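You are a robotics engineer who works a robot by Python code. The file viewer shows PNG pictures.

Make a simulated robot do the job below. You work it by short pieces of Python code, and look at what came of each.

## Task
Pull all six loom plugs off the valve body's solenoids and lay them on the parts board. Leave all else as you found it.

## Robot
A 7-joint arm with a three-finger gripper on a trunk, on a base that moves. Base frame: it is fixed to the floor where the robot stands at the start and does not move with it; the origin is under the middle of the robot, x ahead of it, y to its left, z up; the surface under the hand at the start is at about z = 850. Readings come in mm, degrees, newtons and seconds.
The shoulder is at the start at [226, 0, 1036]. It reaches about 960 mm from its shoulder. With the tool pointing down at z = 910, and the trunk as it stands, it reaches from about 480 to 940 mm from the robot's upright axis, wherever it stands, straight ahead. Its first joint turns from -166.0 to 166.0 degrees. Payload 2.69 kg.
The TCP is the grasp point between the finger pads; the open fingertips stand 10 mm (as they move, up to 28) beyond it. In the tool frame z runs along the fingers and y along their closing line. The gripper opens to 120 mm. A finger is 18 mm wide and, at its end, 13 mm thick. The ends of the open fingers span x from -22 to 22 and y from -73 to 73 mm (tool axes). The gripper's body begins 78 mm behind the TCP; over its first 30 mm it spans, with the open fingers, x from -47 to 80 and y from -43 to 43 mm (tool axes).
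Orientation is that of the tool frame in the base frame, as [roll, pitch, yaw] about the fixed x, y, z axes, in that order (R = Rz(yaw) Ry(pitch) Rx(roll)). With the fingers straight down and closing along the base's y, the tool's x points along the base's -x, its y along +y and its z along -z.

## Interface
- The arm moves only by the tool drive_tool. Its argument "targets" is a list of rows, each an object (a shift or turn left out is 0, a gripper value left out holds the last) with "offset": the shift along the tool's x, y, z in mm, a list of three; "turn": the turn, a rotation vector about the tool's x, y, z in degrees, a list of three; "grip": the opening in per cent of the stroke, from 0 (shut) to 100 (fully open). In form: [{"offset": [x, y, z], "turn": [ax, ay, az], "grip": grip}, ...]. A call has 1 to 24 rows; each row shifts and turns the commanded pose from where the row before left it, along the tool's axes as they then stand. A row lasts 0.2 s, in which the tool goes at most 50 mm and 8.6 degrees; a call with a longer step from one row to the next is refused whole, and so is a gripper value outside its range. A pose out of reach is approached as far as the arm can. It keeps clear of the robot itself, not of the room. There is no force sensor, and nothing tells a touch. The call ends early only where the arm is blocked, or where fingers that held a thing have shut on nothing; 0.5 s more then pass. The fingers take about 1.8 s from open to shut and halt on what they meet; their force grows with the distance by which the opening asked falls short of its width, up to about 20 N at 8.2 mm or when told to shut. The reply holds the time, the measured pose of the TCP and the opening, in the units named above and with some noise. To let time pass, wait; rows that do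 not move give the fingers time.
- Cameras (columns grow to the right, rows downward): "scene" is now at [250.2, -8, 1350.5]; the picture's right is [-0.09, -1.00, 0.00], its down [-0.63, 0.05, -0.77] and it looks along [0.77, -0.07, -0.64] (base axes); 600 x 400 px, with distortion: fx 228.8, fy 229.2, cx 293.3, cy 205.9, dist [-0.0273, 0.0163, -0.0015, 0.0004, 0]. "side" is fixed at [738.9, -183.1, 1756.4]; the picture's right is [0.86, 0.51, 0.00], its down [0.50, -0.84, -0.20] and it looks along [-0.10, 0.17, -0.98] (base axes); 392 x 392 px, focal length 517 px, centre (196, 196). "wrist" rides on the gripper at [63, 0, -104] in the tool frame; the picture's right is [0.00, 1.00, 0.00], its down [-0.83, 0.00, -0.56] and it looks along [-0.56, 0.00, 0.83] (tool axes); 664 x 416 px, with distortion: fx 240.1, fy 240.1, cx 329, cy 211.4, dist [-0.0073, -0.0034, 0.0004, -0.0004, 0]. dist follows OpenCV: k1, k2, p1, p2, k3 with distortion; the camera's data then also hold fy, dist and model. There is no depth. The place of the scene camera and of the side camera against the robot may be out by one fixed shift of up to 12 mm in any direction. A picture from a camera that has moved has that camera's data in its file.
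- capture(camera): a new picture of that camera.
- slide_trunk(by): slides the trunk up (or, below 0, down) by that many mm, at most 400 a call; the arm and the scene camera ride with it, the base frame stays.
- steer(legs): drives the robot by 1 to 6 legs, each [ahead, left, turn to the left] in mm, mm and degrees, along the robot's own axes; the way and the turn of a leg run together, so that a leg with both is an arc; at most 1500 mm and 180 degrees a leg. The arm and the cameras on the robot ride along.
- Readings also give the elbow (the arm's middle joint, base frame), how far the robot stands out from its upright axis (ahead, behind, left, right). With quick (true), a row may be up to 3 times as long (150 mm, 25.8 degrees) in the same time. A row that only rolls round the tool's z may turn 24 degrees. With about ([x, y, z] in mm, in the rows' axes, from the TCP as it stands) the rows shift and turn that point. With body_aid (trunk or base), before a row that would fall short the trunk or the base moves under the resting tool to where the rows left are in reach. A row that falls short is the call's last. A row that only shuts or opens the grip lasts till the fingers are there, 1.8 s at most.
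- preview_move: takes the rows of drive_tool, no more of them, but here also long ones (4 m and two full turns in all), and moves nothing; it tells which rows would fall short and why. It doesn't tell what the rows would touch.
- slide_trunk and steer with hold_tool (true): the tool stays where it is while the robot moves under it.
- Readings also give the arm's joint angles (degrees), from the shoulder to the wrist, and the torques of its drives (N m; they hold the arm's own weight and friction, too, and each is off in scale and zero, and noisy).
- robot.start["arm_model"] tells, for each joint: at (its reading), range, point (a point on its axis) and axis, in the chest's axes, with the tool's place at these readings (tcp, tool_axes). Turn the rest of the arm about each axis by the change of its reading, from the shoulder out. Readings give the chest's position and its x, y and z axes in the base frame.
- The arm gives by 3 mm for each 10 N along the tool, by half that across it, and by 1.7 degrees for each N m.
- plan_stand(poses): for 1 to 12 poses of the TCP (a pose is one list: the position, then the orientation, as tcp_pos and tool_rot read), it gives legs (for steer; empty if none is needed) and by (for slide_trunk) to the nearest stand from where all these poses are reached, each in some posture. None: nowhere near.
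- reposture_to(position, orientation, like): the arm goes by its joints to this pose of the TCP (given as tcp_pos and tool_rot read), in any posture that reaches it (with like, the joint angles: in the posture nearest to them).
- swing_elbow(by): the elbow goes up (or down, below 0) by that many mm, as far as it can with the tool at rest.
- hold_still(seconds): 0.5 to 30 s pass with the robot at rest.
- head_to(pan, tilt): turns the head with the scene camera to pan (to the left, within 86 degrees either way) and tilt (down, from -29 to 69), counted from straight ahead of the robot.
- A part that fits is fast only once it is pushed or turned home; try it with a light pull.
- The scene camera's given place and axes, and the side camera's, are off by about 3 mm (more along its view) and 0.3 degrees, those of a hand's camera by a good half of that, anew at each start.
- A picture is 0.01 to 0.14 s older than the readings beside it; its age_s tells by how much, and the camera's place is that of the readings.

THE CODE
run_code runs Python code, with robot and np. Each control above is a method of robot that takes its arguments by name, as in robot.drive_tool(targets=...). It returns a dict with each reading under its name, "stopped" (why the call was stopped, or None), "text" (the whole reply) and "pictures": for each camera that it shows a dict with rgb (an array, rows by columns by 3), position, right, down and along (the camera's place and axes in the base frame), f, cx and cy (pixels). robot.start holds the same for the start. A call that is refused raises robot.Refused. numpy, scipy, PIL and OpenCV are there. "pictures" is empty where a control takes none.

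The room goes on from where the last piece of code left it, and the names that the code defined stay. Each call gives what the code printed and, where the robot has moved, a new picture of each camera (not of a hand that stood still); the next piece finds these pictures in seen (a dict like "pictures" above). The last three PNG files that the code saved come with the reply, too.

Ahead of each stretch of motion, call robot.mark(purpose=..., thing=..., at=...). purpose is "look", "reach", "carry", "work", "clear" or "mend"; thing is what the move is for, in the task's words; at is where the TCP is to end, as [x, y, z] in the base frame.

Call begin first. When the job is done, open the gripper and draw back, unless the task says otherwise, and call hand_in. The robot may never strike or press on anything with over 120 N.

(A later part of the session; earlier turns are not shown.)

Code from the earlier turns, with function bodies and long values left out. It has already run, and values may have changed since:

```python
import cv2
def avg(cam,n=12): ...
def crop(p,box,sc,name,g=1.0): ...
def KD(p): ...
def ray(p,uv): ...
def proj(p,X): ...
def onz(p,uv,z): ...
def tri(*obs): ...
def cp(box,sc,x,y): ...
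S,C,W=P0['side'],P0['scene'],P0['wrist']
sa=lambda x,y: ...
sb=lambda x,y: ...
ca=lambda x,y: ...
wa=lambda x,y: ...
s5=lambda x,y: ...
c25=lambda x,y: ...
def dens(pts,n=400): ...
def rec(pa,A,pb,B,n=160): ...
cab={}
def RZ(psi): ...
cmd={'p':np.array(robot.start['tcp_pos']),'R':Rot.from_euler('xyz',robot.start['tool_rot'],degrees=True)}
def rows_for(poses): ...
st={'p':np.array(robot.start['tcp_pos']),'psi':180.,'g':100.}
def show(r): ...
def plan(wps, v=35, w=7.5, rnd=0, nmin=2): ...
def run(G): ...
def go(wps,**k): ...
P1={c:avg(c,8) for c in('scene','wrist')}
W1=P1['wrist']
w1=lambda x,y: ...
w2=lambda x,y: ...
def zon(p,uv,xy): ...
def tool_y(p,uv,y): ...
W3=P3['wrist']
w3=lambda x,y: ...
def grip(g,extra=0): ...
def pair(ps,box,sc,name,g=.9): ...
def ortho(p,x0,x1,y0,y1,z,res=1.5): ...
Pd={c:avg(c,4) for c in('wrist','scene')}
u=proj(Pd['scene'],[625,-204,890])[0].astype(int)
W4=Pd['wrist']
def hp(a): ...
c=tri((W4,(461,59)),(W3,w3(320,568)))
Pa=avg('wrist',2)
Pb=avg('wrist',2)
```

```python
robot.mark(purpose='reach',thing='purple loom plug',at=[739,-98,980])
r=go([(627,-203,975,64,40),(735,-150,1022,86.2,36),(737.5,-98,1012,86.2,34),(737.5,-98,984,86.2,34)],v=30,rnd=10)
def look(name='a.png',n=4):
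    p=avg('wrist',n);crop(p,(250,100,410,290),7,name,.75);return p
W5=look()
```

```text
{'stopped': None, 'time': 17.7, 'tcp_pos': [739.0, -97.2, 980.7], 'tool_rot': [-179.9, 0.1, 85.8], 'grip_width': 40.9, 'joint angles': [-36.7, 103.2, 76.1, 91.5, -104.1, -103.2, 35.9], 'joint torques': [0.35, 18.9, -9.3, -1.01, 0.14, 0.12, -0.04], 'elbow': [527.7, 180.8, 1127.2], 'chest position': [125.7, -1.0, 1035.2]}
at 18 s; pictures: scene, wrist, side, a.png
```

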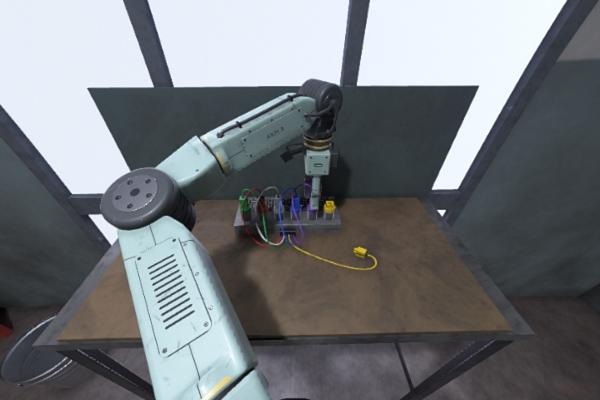

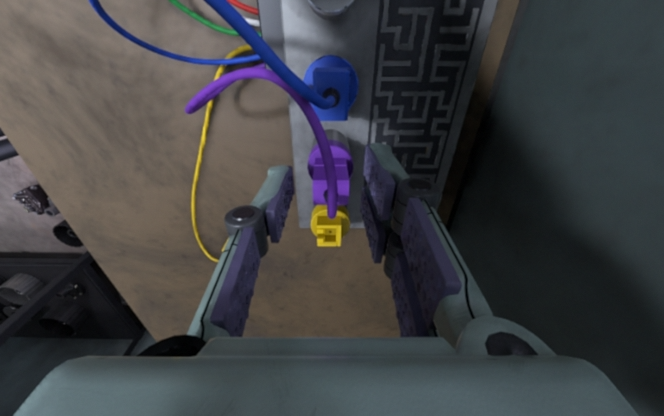

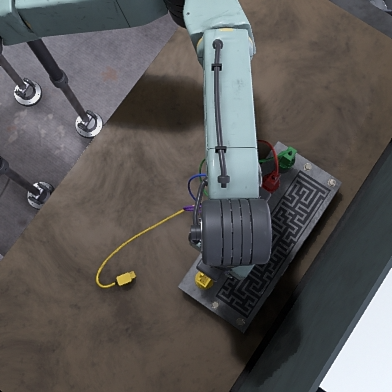

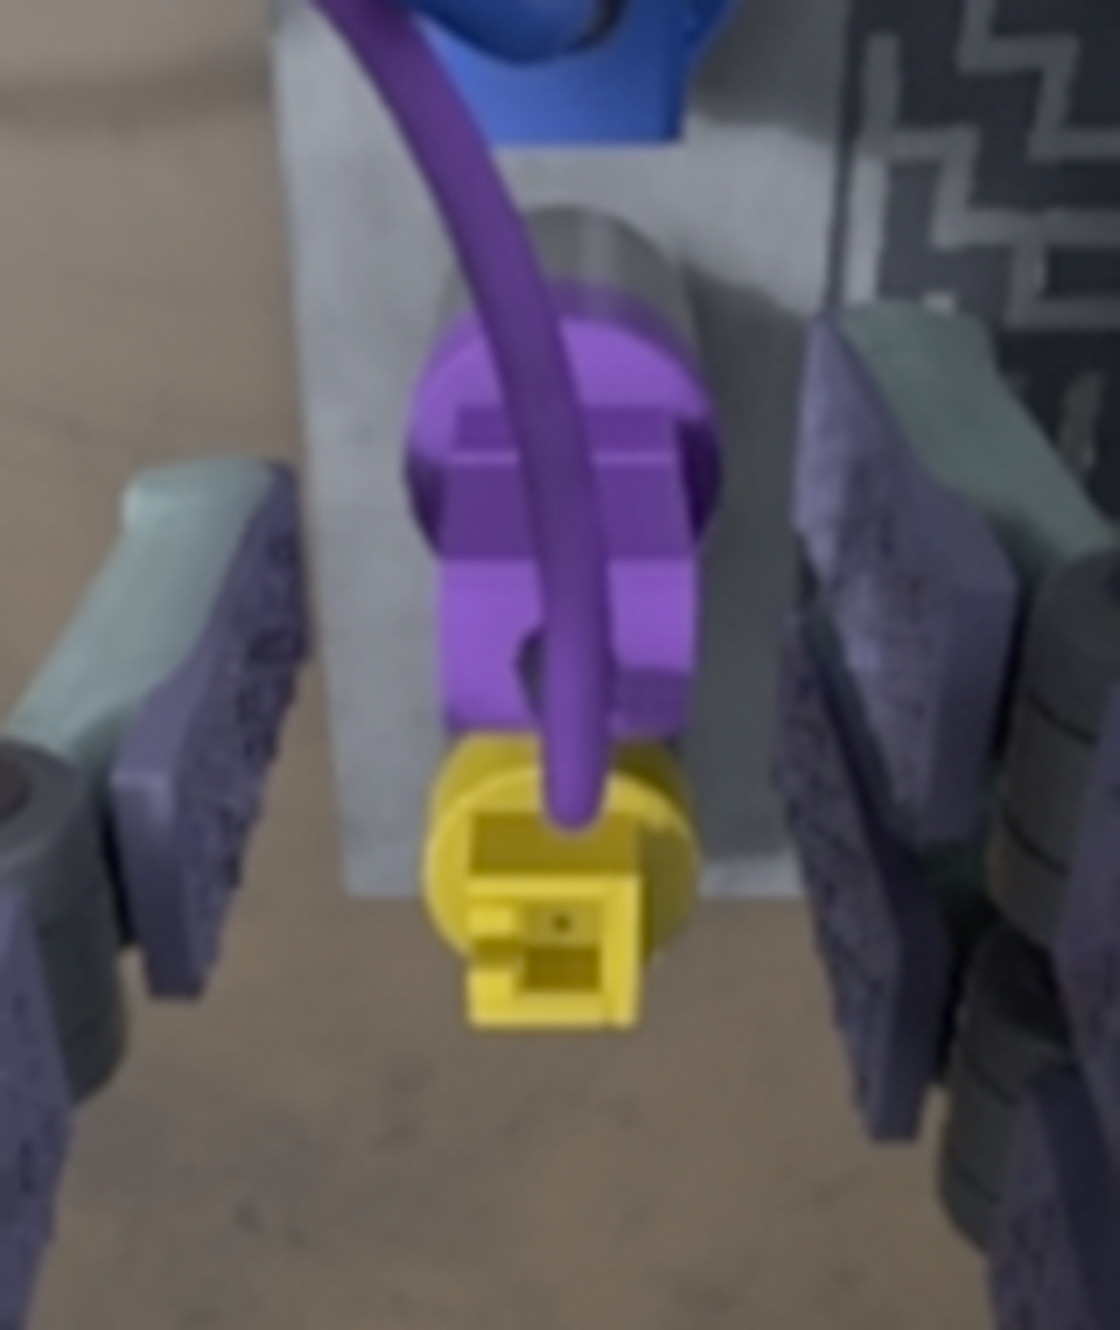

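```python
def close_at(x,y,z,psi,g):
    rows=rows_for([([x,y,z],RZ(psi),g)])+[{'grip':0}]
    r=robot.drive_tool(targets=rows);st.update(p=np.array([x,y,z],float),psi=psi,g=0.);cmd.update(p=st['p'].copy(),R=RZ(psi));show(r);return r
r=close_at(738.9,-98.1,983.5,86.2,26)
Pa=avg('wrist',2)
robot.mark(purpose='work',thing='purple loom plug',at=[739,-98,1010])
r=go([(738.9,-98.1,1010,86.2,0)],v=6)
Pb=avg('wrist',2)
pair([Pa,Pb],(270,90,390,270),6,'a.png',.75)
```

```text
{'stopped': None, 'time': 19.0, 'tcp_pos': [740.5, -100.2, 981.4], 'tool_rot': [-179.7, 0.1, 86.5], 'grip_width': 19.2, 'joint angles': [-36.3, 103.2, 76.2, 91.1, -104.0, -103.2, 35.6], 'joint torques': [0.21, 19.12, -9.57, -1.28, 0.15, 0.04, -0.08], 'elbow': [526.7, 180.4, 1126.2], 'chest position': [125.7, -1.0, 1035.2]}
{'stopped': None, 'time': 20.7, 'tcp_pos': [740.9, -98.4, 1008.5], 'tool_rot': [-179.8, 0.1, 86.5], 'grip_width': 19.2, 'joint angles': [-35.5, 104.9, 74.1, 88.6, -105.3, -105.7, 36.3], 'joint torques': [0.18, 19.89, -9.35, -1.36, -0.07, -0.17, -0.1], 'elbow': [528.3, 172.0, 1138.0], 'chest position': [125.7, -1.0, 1035.2]}
at 21 s; pictures: scene, wrist, side, a.png
```

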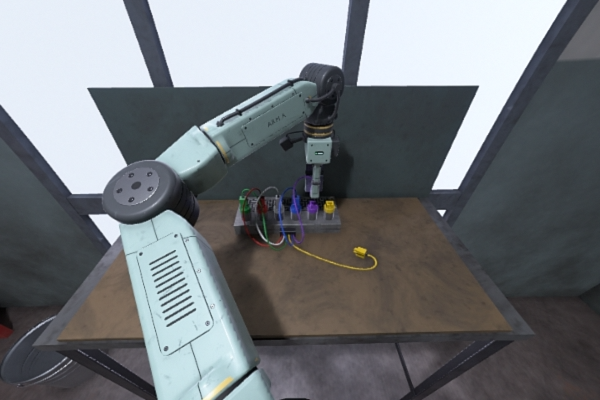

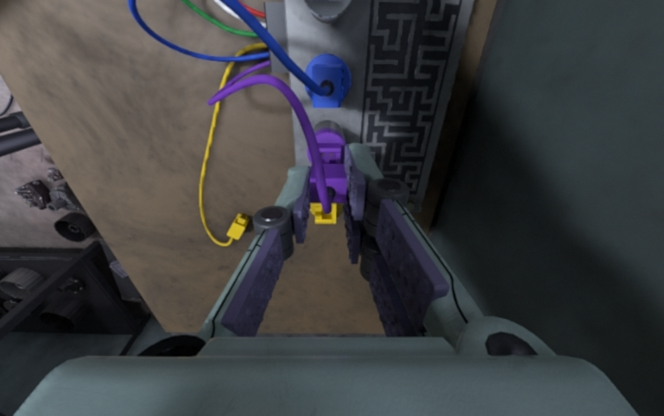

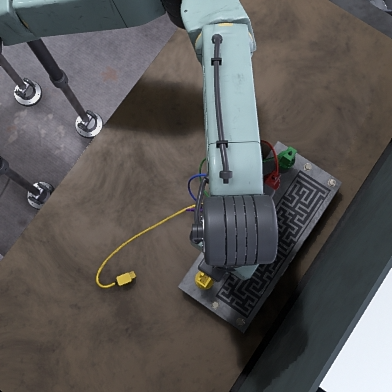

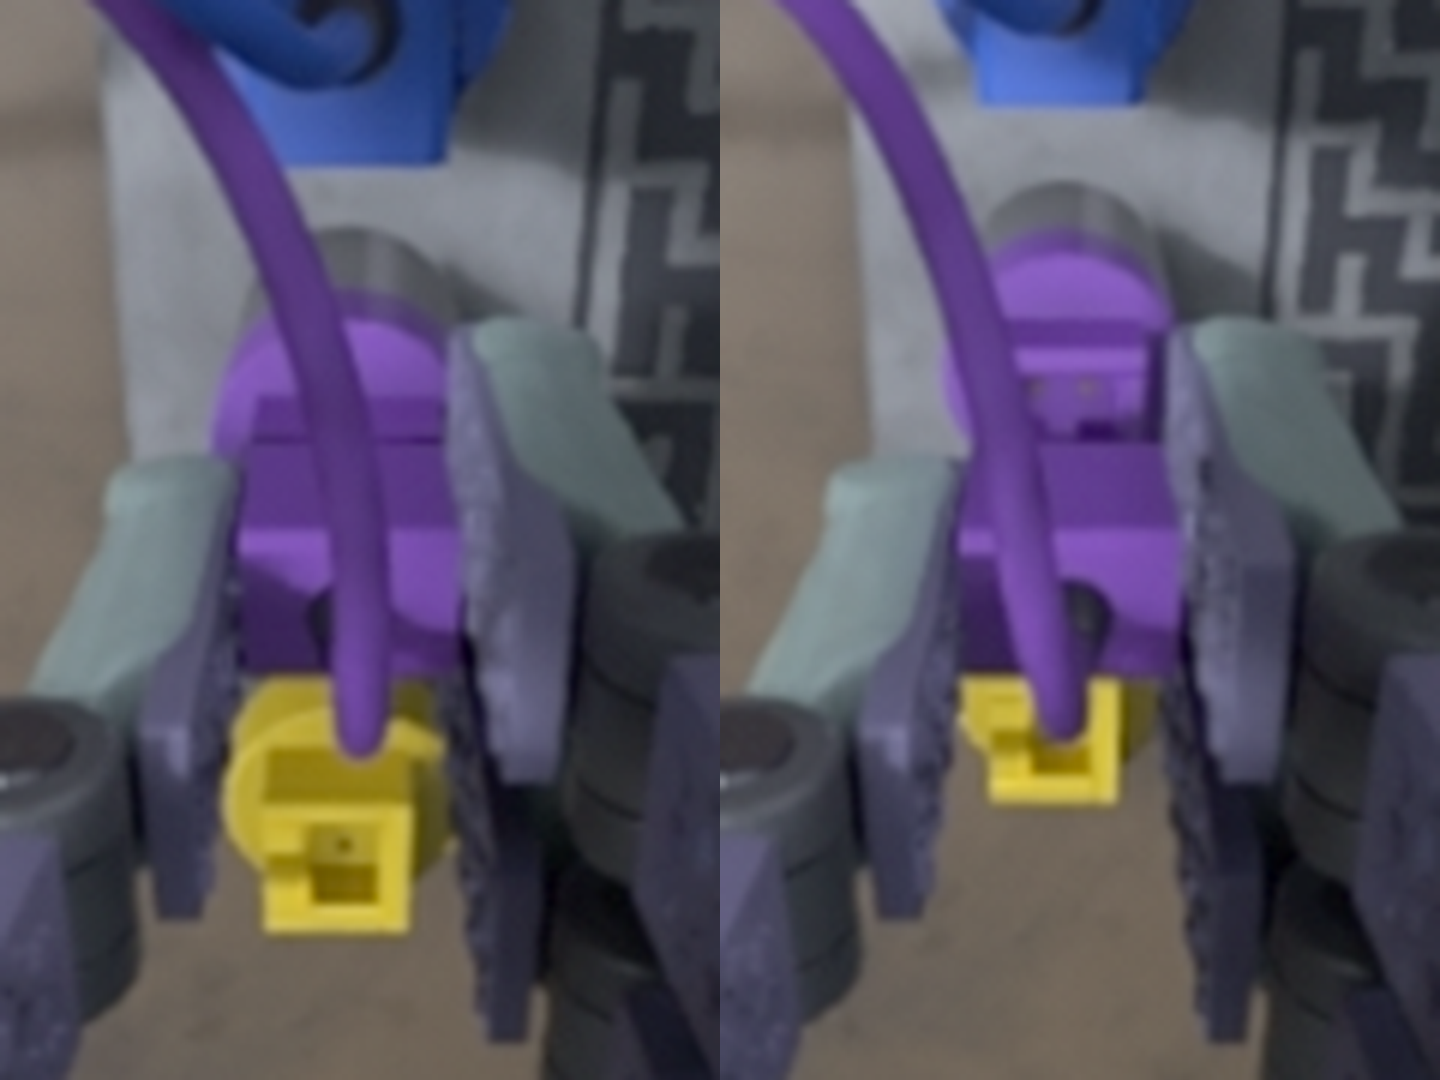

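```python
print([onz(S,p,868)[:2] for p in[(190,209),(150,229),(120,247),(99,272),(126,277)]])
robot.mark(purpose='carry',thing='purple loom plug',at=[520,-120,903])
r=go([(660,-108,1012,80,0),(520,-120,960,66,0),(520,-120,905,66,0)],v=28,rnd=16)
if not r['stopped']:
    Pa=avg('wrist',2)
    robot.mark(purpose='clear',thing='purple loom plug',at=[522,-118,975])
    r=grip(36)
    Pb=avg('wrist',2)
    pair([Pa,Pb],(250,60,410,270),5,'a.png')
```

```text
[array([651.1, -56.5]), array([ 609.7, -122.1]), array([ 581.9, -175.1]), array([ 574.1, -229.3]), array([ 618.1, -212.8])]
{'stopped': None, 'time': 23.5, 'tcp_pos': [521.4, -120.1, 905.7], 'tool_rot': [-179.7, -0.1, 66.2], 'grip_width': 19.2, 'joint angles': [-48.0, 101.5, 74.9, 135.8, -109.0, -92.2, 24.1], 'joint torques': [-0.04, 12.44, -7.53, -2.54, 0.16, 0.04, 0.07], 'elbow': [487.6, 236.2, 1118.9], 'chest position': [125.7, -1.0, 1035.5]}
{'stopped': None, 'time': 24.3, 'tcp_pos': [521.5, -120.1, 905.6], 'tool_rot': [-179.7, -0.1, 66.2], 'grip_width': 43.2, 'joint angles': [-48.0, 101.5, 74.9, 135.8, -109.0, -92.2, 24.1], 'joint torques': [0.12, 12.9, -7.86, -2.12, 0.04, -0.07, -0.07], 'elbow': [487.6, 236.2, 1118.9], 'chest position': [125.7, -1.0, 1035.5]}
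at 24 s; pictures: scene, wrist, side, a.png
```

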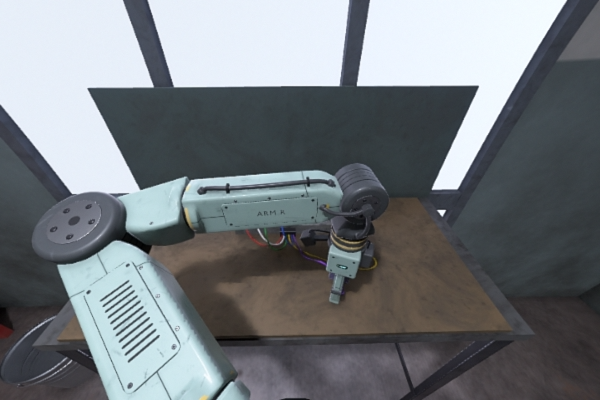

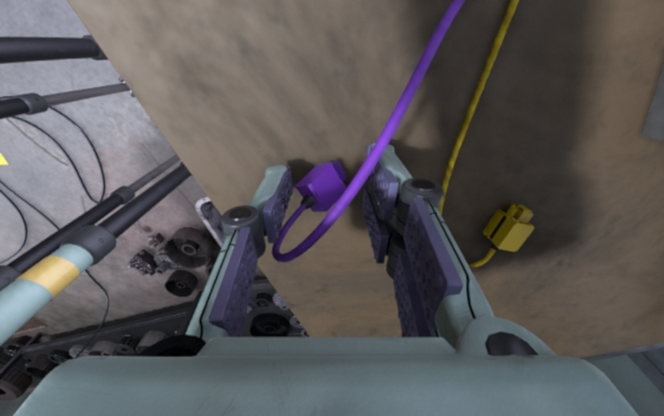

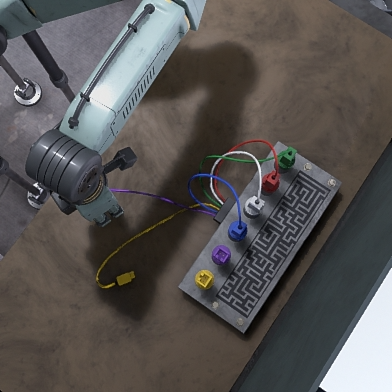

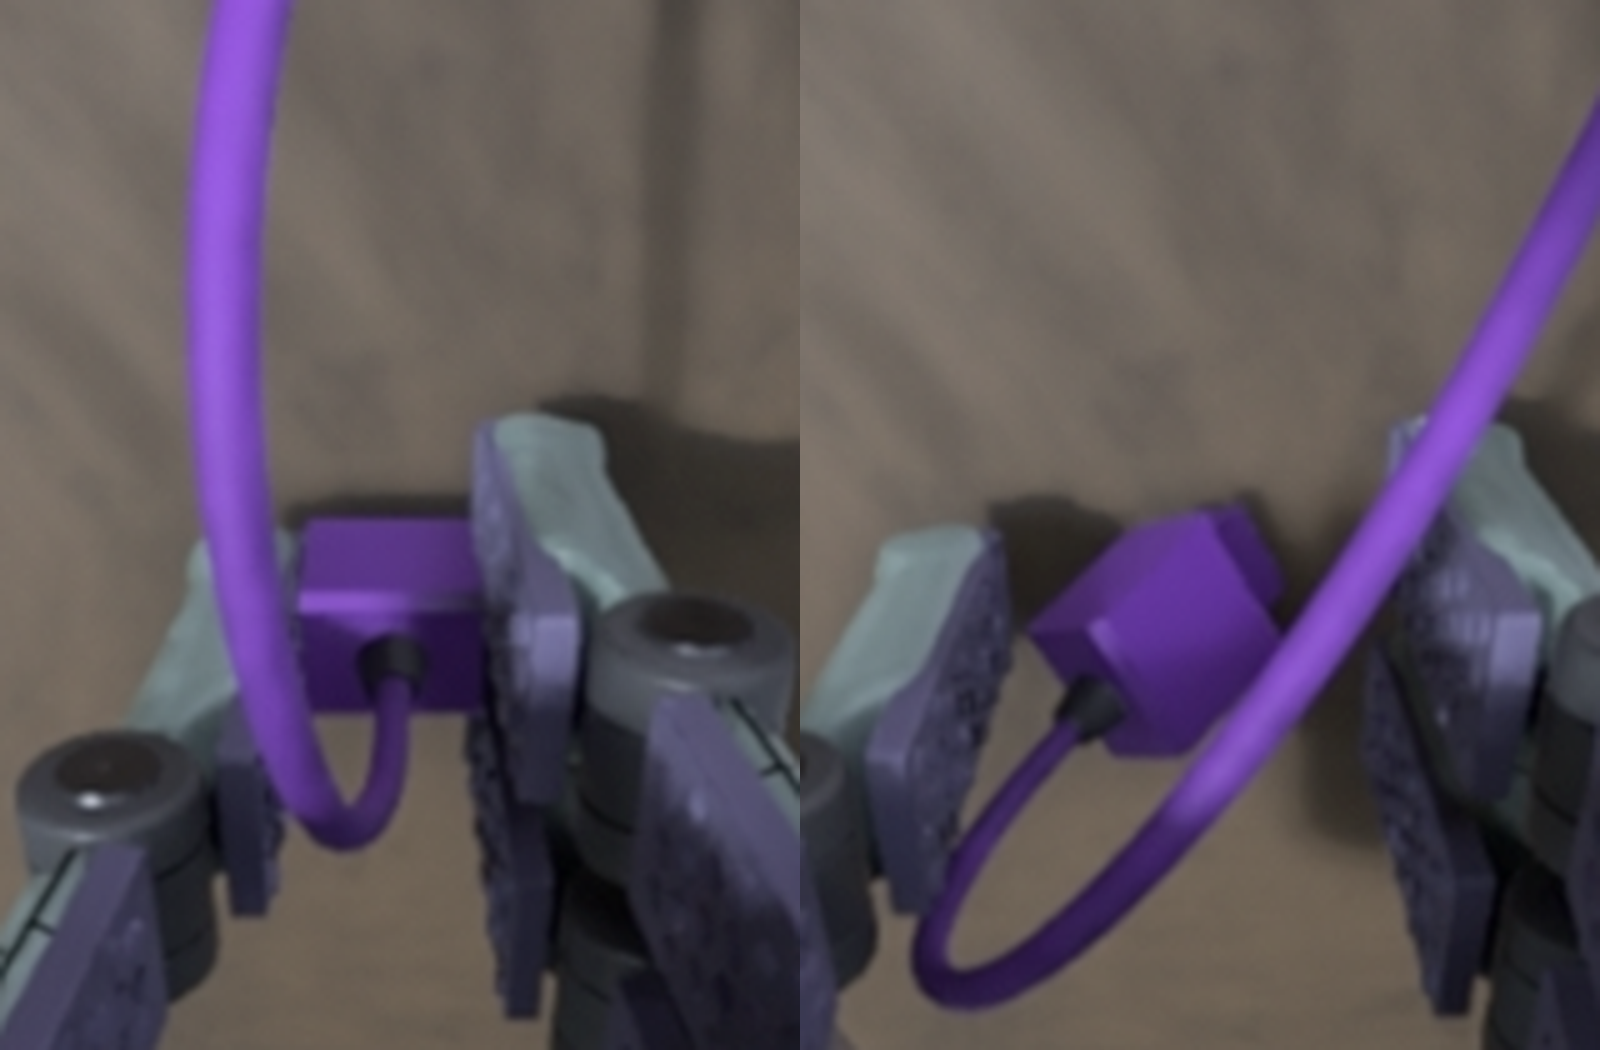

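```python
robot.mark(purpose='reach',thing='blue loom plug',at=[743,-51,981])
r=go([(520,-120,1000,66,36),(738,-100,1022,86.2,32),(741.8,-51.2,1012,86.2,30),(741.8,-51.2,983.5,86.2,30)],v=30,rnd=10)
W6=look()
```

```text
{'stopped': None, 'time': 27.8, 'tcp_pos': [743.2, -50.4, 981.4], 'tool_rot': [179.8, 0.0, 85.9], 'grip_width': 36.4, 'joint angles': [-42.8, 105.0, 77.5, 92.4, -105.7, -101.3, 41.1], 'joint torques': [-0.26, 18.54, -9.78, -1.31, 0.11, 0.09, 0.01], 'elbow': [504.9, 205.1, 1133.9], 'chest position': [125.7, -1.1, 1035.8]}
at 28 s; pictures: scene, wrist, side, a.png
```

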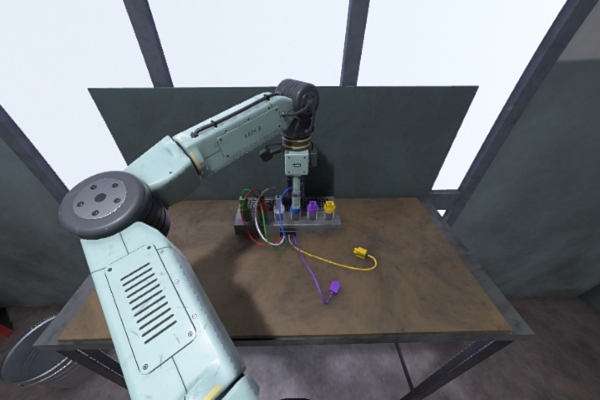

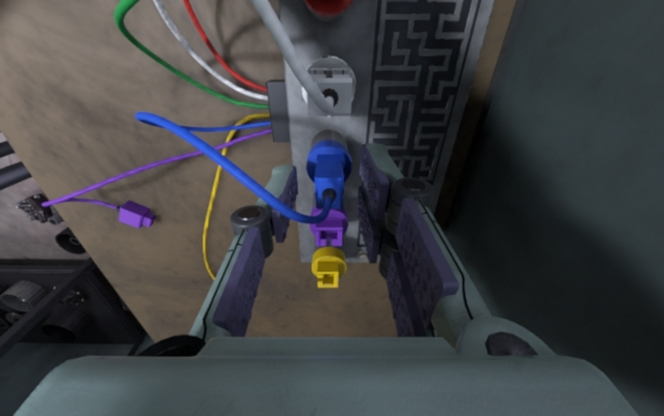

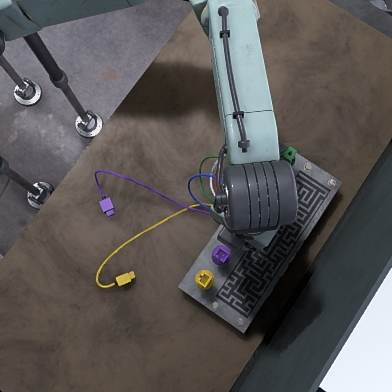

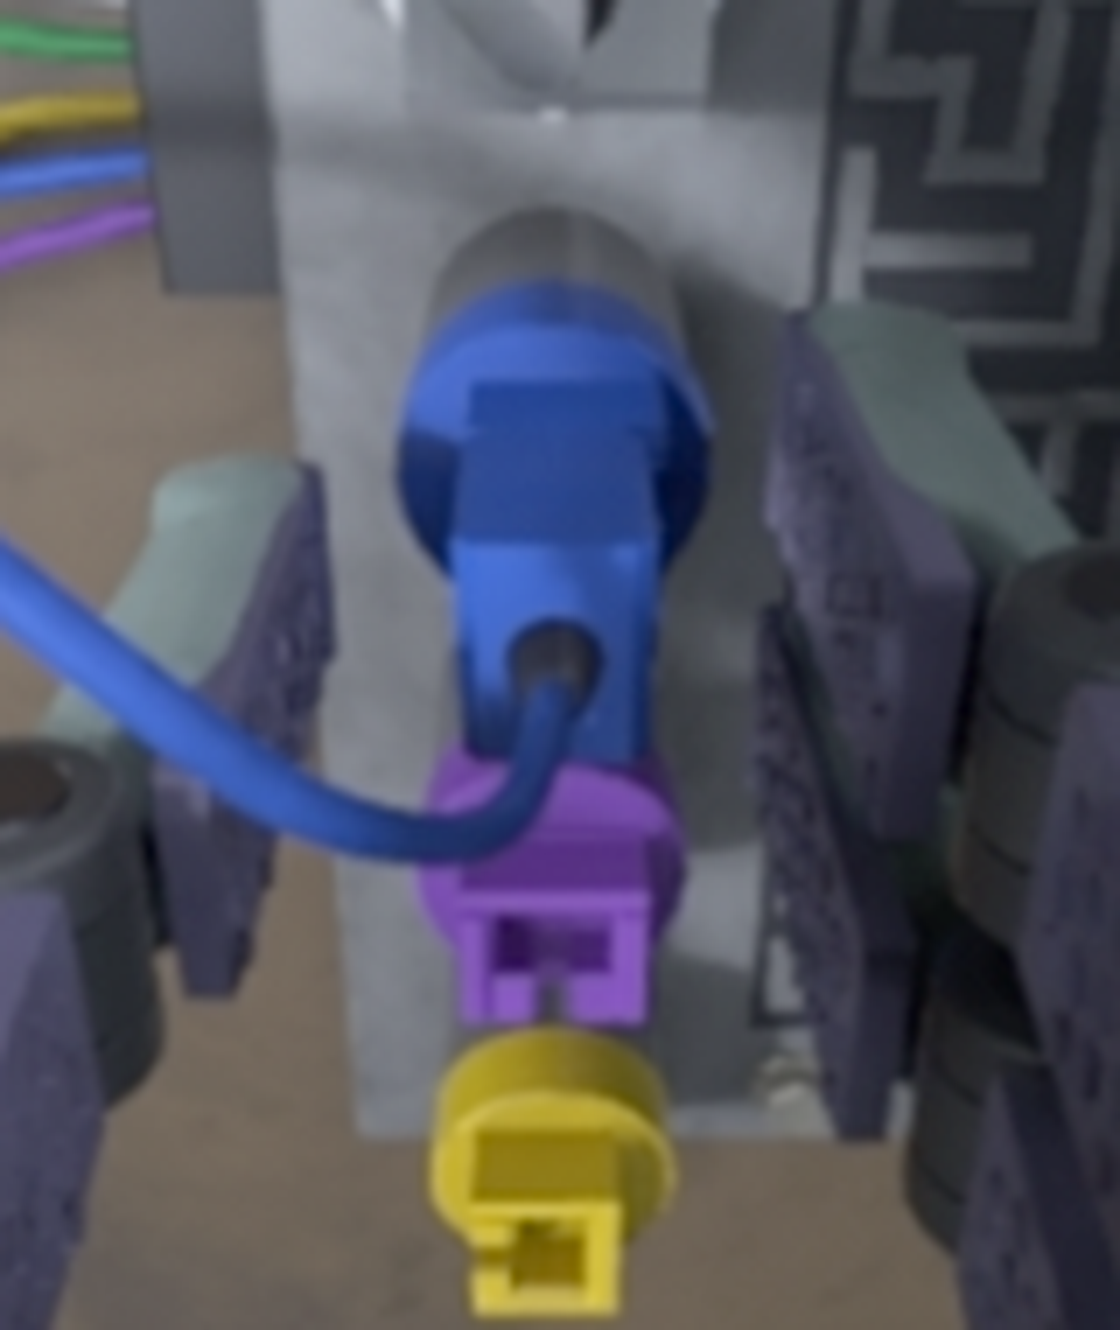

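```python
r=grip(0)
Pa=avg('wrist',2)
robot.mark(purpose='work',thing='blue loom plug',at=[743,-51,1010])
r=go([(742,-51.2,1010,86.2,0)],v=6)
Pb=avg('wrist',2)
pair([Pa,Pb],(270,90,390,270),6,'a.png',.75)
print([onz(S,p,875)[:2] for p in[(107,206),(97,173),(150,190)]])
for pt,psi in[([515,-35,905],66),([525,45,905],50),([565,110,905],60),([630,155,905],60)]:
    print(robot.preview_move(targets=rows_for([([pt[0],pt[1],960],RZ(psi),None),(pt,RZ(psi),None),([pt[0],pt[1],1000],RZ(psi),None)]))['text'])
```

```text
{'stopped': None, 'time': 28.7, 'tcp_pos': [743.7, -50.3, 981.2], 'tool_rot': [179.8, 0.0, 85.9], 'grip_width': 15.5, 'joint angles': [-42.8, 105.0, 77.6, 92.4, -105.7, -101.2, 41.1], 'joint torques': [0.19, 19.09, -9.15, -1.45, -0.26, -0.25, -0.04], 'elbow': [504.9, 205.1, 1133.9], 'chest position': [125.8, -1.0, 1035.7]}
{'stopped': None, 'time': 30.5, 'tcp_pos': [742.1, -50.3, 1009.9], 'tool_rot': [179.8, 0.0, 85.9], 'grip_width': 15.5, 'joint angles': [-42.1, 107.5, 76.2, 89.9, -107.8, -103.1, 42.0], 'joint torques': [0.09, 18.48, -8.74, -2.64, 0.14, 0.0, 0.01], 'elbow': [501.6, 201.8, 1152.9], 'chest position': [125.6, -1.1, 1035.5]}
[array([ 525.6, -126.7]), array([478.7, -86.3]), array([574.6, -64.4])]
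every row is in reach
every row is in reach
every row is in reach
every row is in reach
at 31 s; pictures: scene, wrist, side, a.png
```

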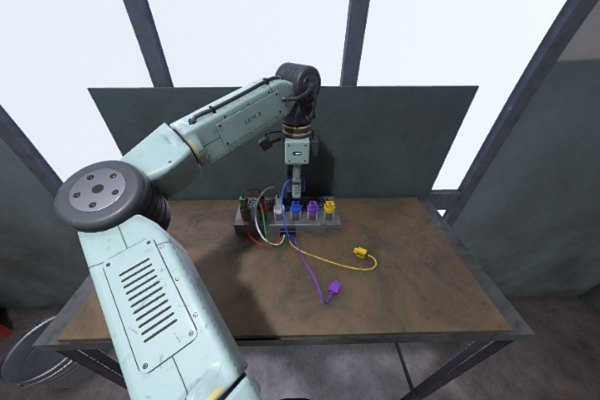

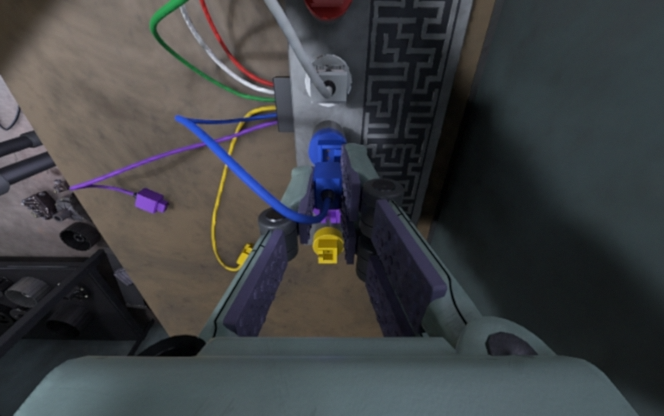

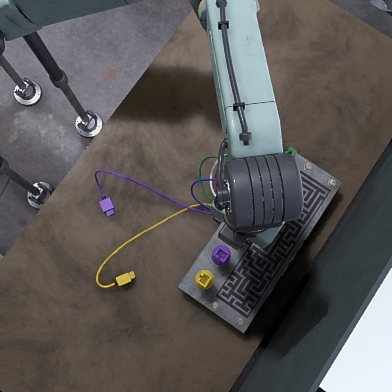

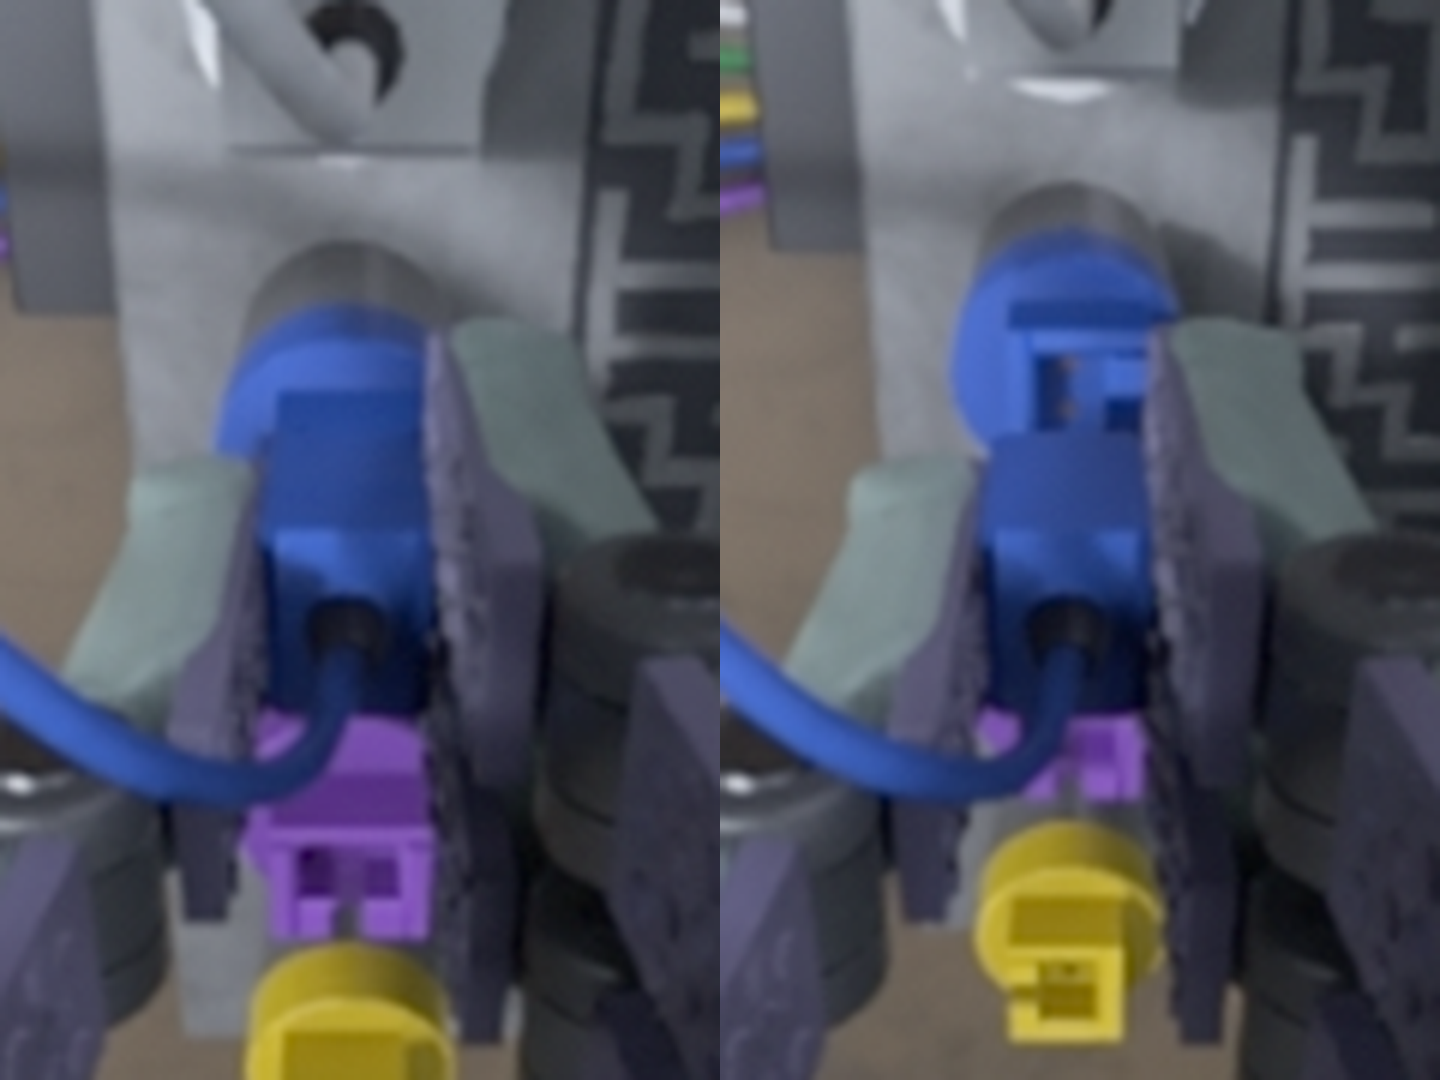

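```python
robot.mark(purpose='carry',thing='blue loom plug',at=[525,-30,904])
r=go([(660,-45,1012,80,0),(525,-30,960,66,0),(525,-30,904,66,0)],v=28,rnd=16)
if not r['stopped']:
    Pa=avg('wrist',2)
    robot.mark(purpose='clear',thing='blue loom plug',at=[525,-30,990])
    r=grip(36)
    Pb=avg('wrist',2)
    pair([Pa,Pb],(250,60,410,270),5,'a.png')
```

```text
{'stopped': None, 'time': 33.3, 'tcp_pos': [526.0, -28.8, 901.4], 'tool_rot': [-179.7, -0.2, 66.2], 'grip_width': 15.5, 'joint angles': [-65.9, 100.3, 74.0, 138.8, -109.0, -92.9, 39.0], 'joint torques': [0.14, 12.72, -7.43, -2.51, 0.18, 0.01, -0.06], 'elbow': [400.7, 310.4, 1108.5], 'chest position': [125.7, -1.0, 1034.9]}
{'stopped': None, 'time': 34.2, 'tcp_pos': [526.0, -28.8, 901.3], 'tool_rot': [-179.8, -0.1, 65.8], 'grip_width': 43.0, 'joint angles': [-65.9, 100.2, 73.9, 138.8, -108.9, -93.0, 39.5], 'joint torques': [0.41, 12.6, -7.62, -2.46, -0.01, -0.05, -0.07], 'elbow': [400.7, 310.4, 1108.5], 'chest position': [125.7, -1.0, 1034.9]}
at 34 s; pictures: scene, wrist, side, a.png
```

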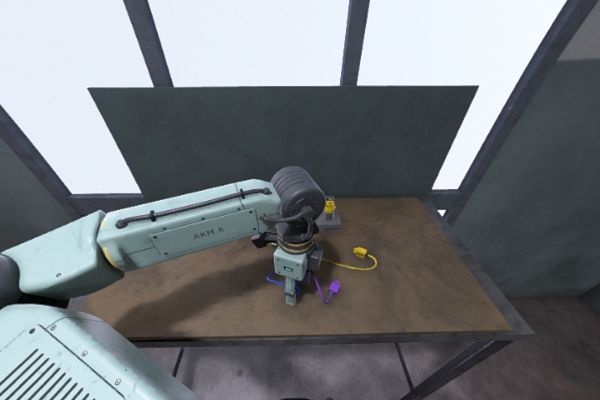

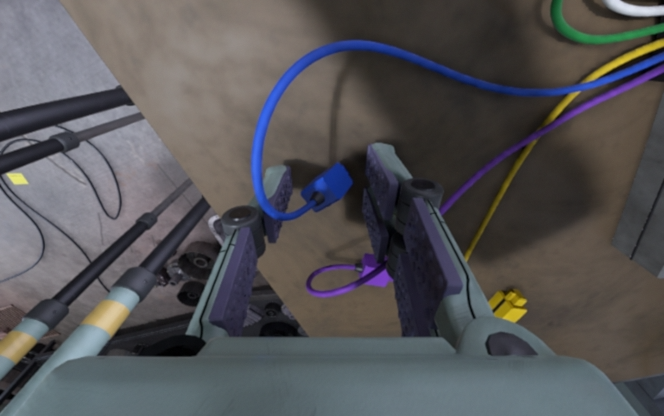

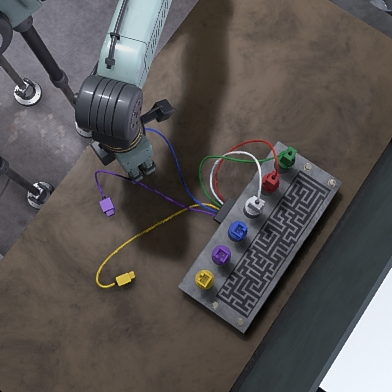

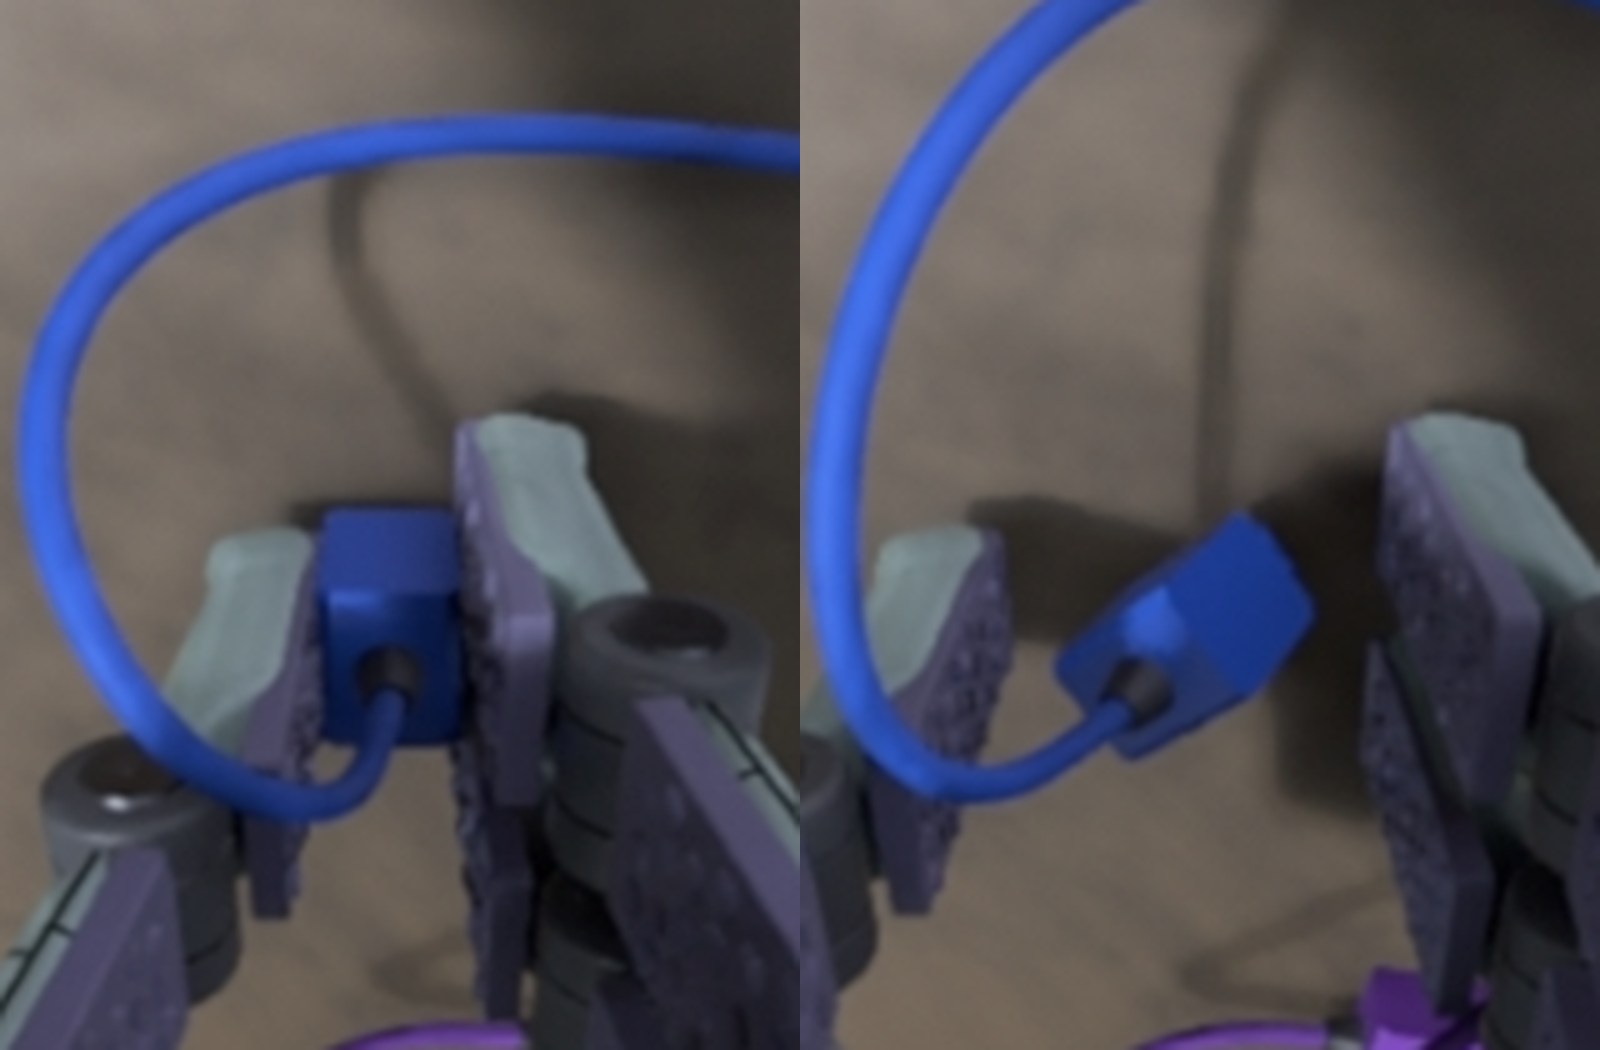

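```python
robot.mark(purpose='reach',thing='white loom plug',at=[746,-4,981])
r=go([(522,-40,1000,66,36),(741,-55,1022,86.2,34),(745.1,-4.6,1012,86.2,32),(745.1,-4.6,983.5,86.2,32)],v=30,rnd=10)
W7=look()
```

```text
{'stopped': None, 'time': 37.6, 'tcp_pos': [747.3, -0.1, 983.9], 'tool_rot': [180.0, 0.2, 85.9], 'grip_width': 40.3, 'joint angles': [-48.4, 107.5, 79.7, 91.7, -108.1, -99.1, 47.8], 'joint torques': [0.2, 18.85, -9.44, -2.46, 0.09, 0.08, -0.05], 'elbow': [482.6, 230.1, 1152.4], 'chest position': [125.7, -1.0, 1035.8]}
at 38 s; pictures: scene, wrist, side, a.png
```

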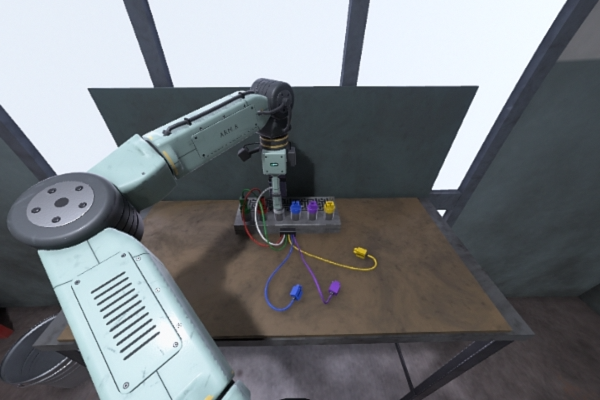

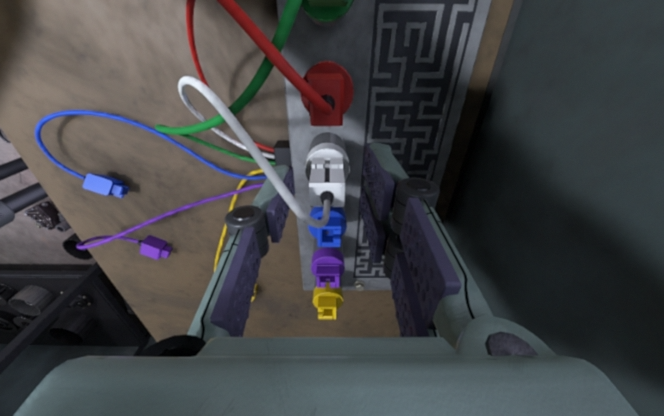

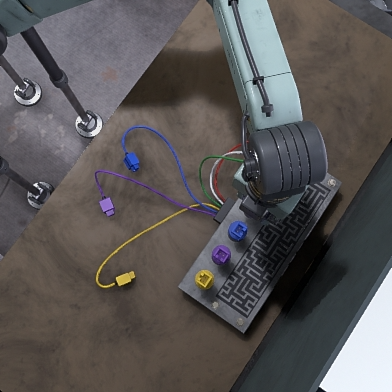

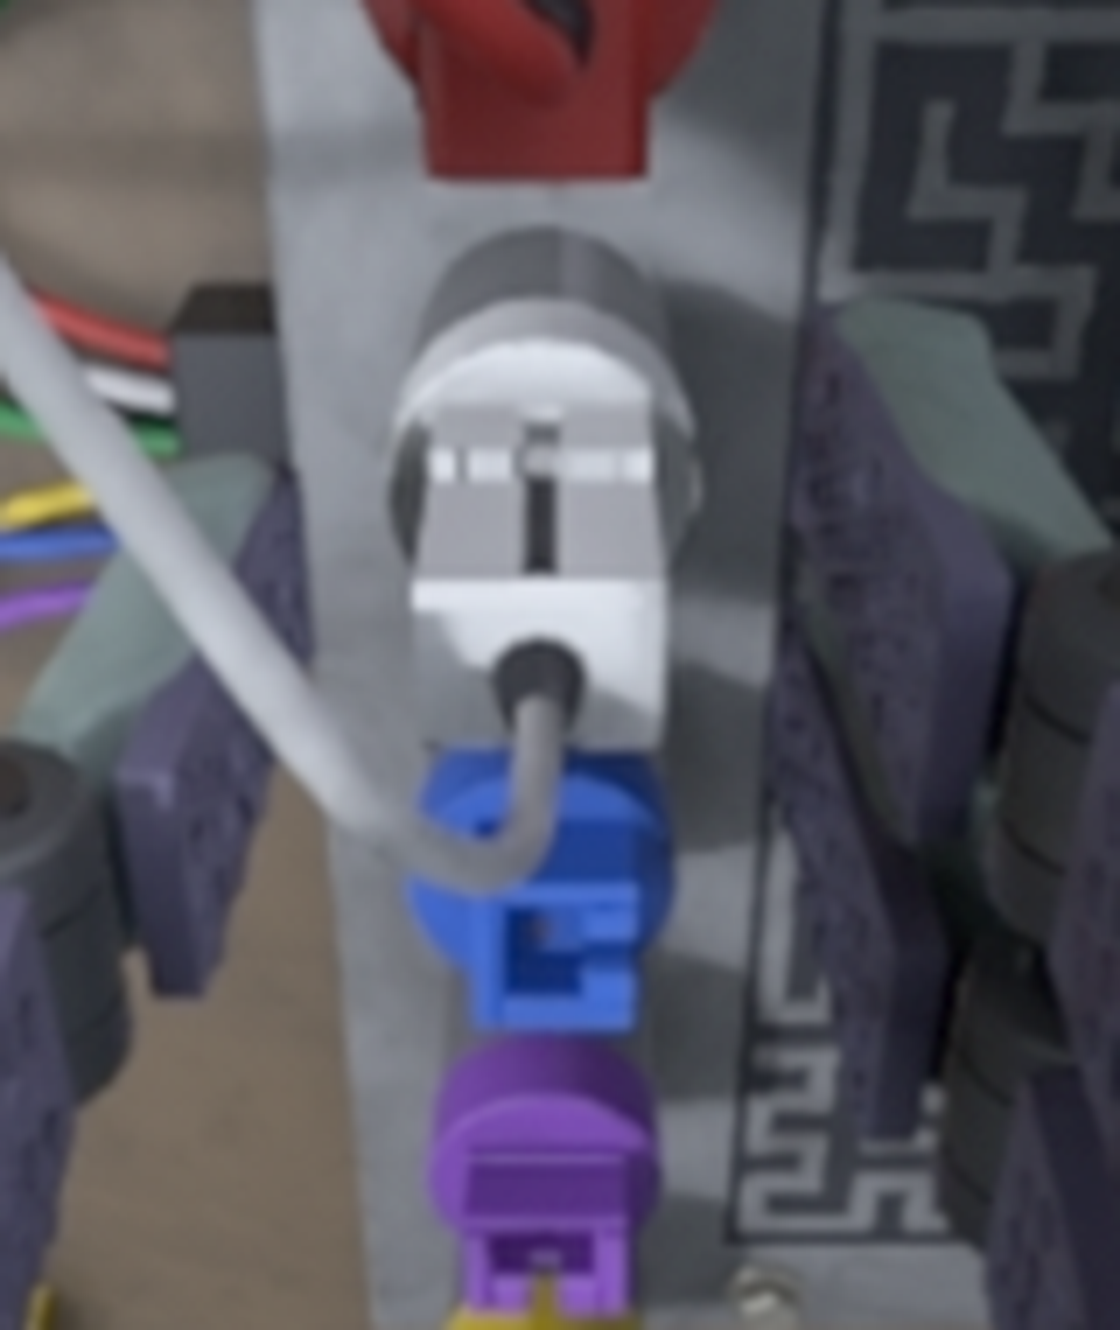

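```python
r=close_at(744.3,-6.4,982.3,86.2,26)
Pa=avg('wrist',2)
robot.mark(purpose='work',thing='white loom plug',at=[746,-4,1010])
r=go([(744.3,-6.4,1010,86.2,0)],v=6)
Pb=avg('wrist',2)
pair([Pa,Pb],(270,90,390,270),6,'a.png',.75)
C1=P1['scene'];c11=lambda x,y:cp((225,175),11,x,y)
cab['green']=rec(S,[s5(*p) for p in[(700,165),(670,170),(620,190),(540,206),(450,203),(360,187),(290,188),(255,240),(262,330),(300,390),(345,425)]],C1,[c11(*p) for p in[(192,242),(195,180),(240,152),(300,190),(380,290),(420,430),(440,640),(480,760),(560,825),(645,795),(675,720),(670,650)]])
cab['red']=rec(S,[s5(*p) for p in[(618,288),(635,240),(622,160),(580,112),(520,102),(440,130),(370,185),(330,270),(335,350),(372,405)]],C1,[c11(*p) for p in[(400,245),(388,180),(340,148),(280,175),(220,270),(200,420),(230,590),(310,700),(420,770),(540,765),(605,710),(625,655)]])
print(cab['green'].T);print(cab['red'].T)
print([onz(S,p,872)[:2] for p in[(131,161),(122,140),(140,127),(165,140),(180,170)]])
```

```text
{'stopped': None, 'time': 38.5, 'tcp_pos': [746.9, -3.8, 983.9], 'tool_rot': [179.9, 0.2, 86.4], 'grip_width': 19.3, 'joint angles': [-48.3, 107.5, 79.8, 92.1, -108.1, -99.0, 46.8], 'joint torques': [-0.33, 17.88, -9.76, -1.8, -0.09, -0.24, -0.07], 'elbow': [479.5, 229.8, 1150.9], 'chest position': [125.8, -1.0, 1035.8]}
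{'stopped': None, 'time': 40.2, 'tcp_pos': [746.1, -5.3, 1011.5], 'tool_rot': [180.0, 0.2, 86.4], 'grip_width': 19.3, 'joint angles': [-47.6, 109.9, 78.4, 89.7, -110.2, -100.9, 47.5], 'joint torques': [-0.2, 18.21, -9.58, -2.24, 0.09, 0.02, -0.06], 'elbow': [477.9, 226.3, 1165.6], 'chest position': [125.6, -1.0, 1035.8]}
[[ 749.4  749.   736.2  723.9  708.6  691.5  674.1  657.8  643.6  633.   633.6  645.3  663.2  683.5  691.2]
 [  86.1   75.6   60.7   49.2   39.5   33.5   31.1   30.3   28.8   21.4    6.    -9.2  -20.3  -23.7  -25.5]
 [ 978.7 1004.8 1006.2  999.9  992.9  982.9  967.5  951.8  934.7  914.3  891.7  880.3  876.3  866.4  886.7]]
[[ 746.6  744.4  735.3  720.4  711.2  707.5  691.3  678.6  666.3  657.6  654.8  659.2  670.7  688.1  695.3]
 [  37.2   42.4   55.6   66.7   76.    83.7   84.1   80.    68.2   52.8   34.8   15.7   -2.8  -12.8  -14. ]
 [ 977.3 1005.  1012.8 1011.3  994.2  968.   950.1  930.2  913.1  899.   887.8  881.4  883.3  884.1  881.6]]
[array([517.5, -36.7]), array([483.1, -12.2]), array([497.7,  24.8]), array([548.9,  27.1]), array([600.4,  -6.3])]
at 40 s; pictures: scene, wrist, side, a.png
```

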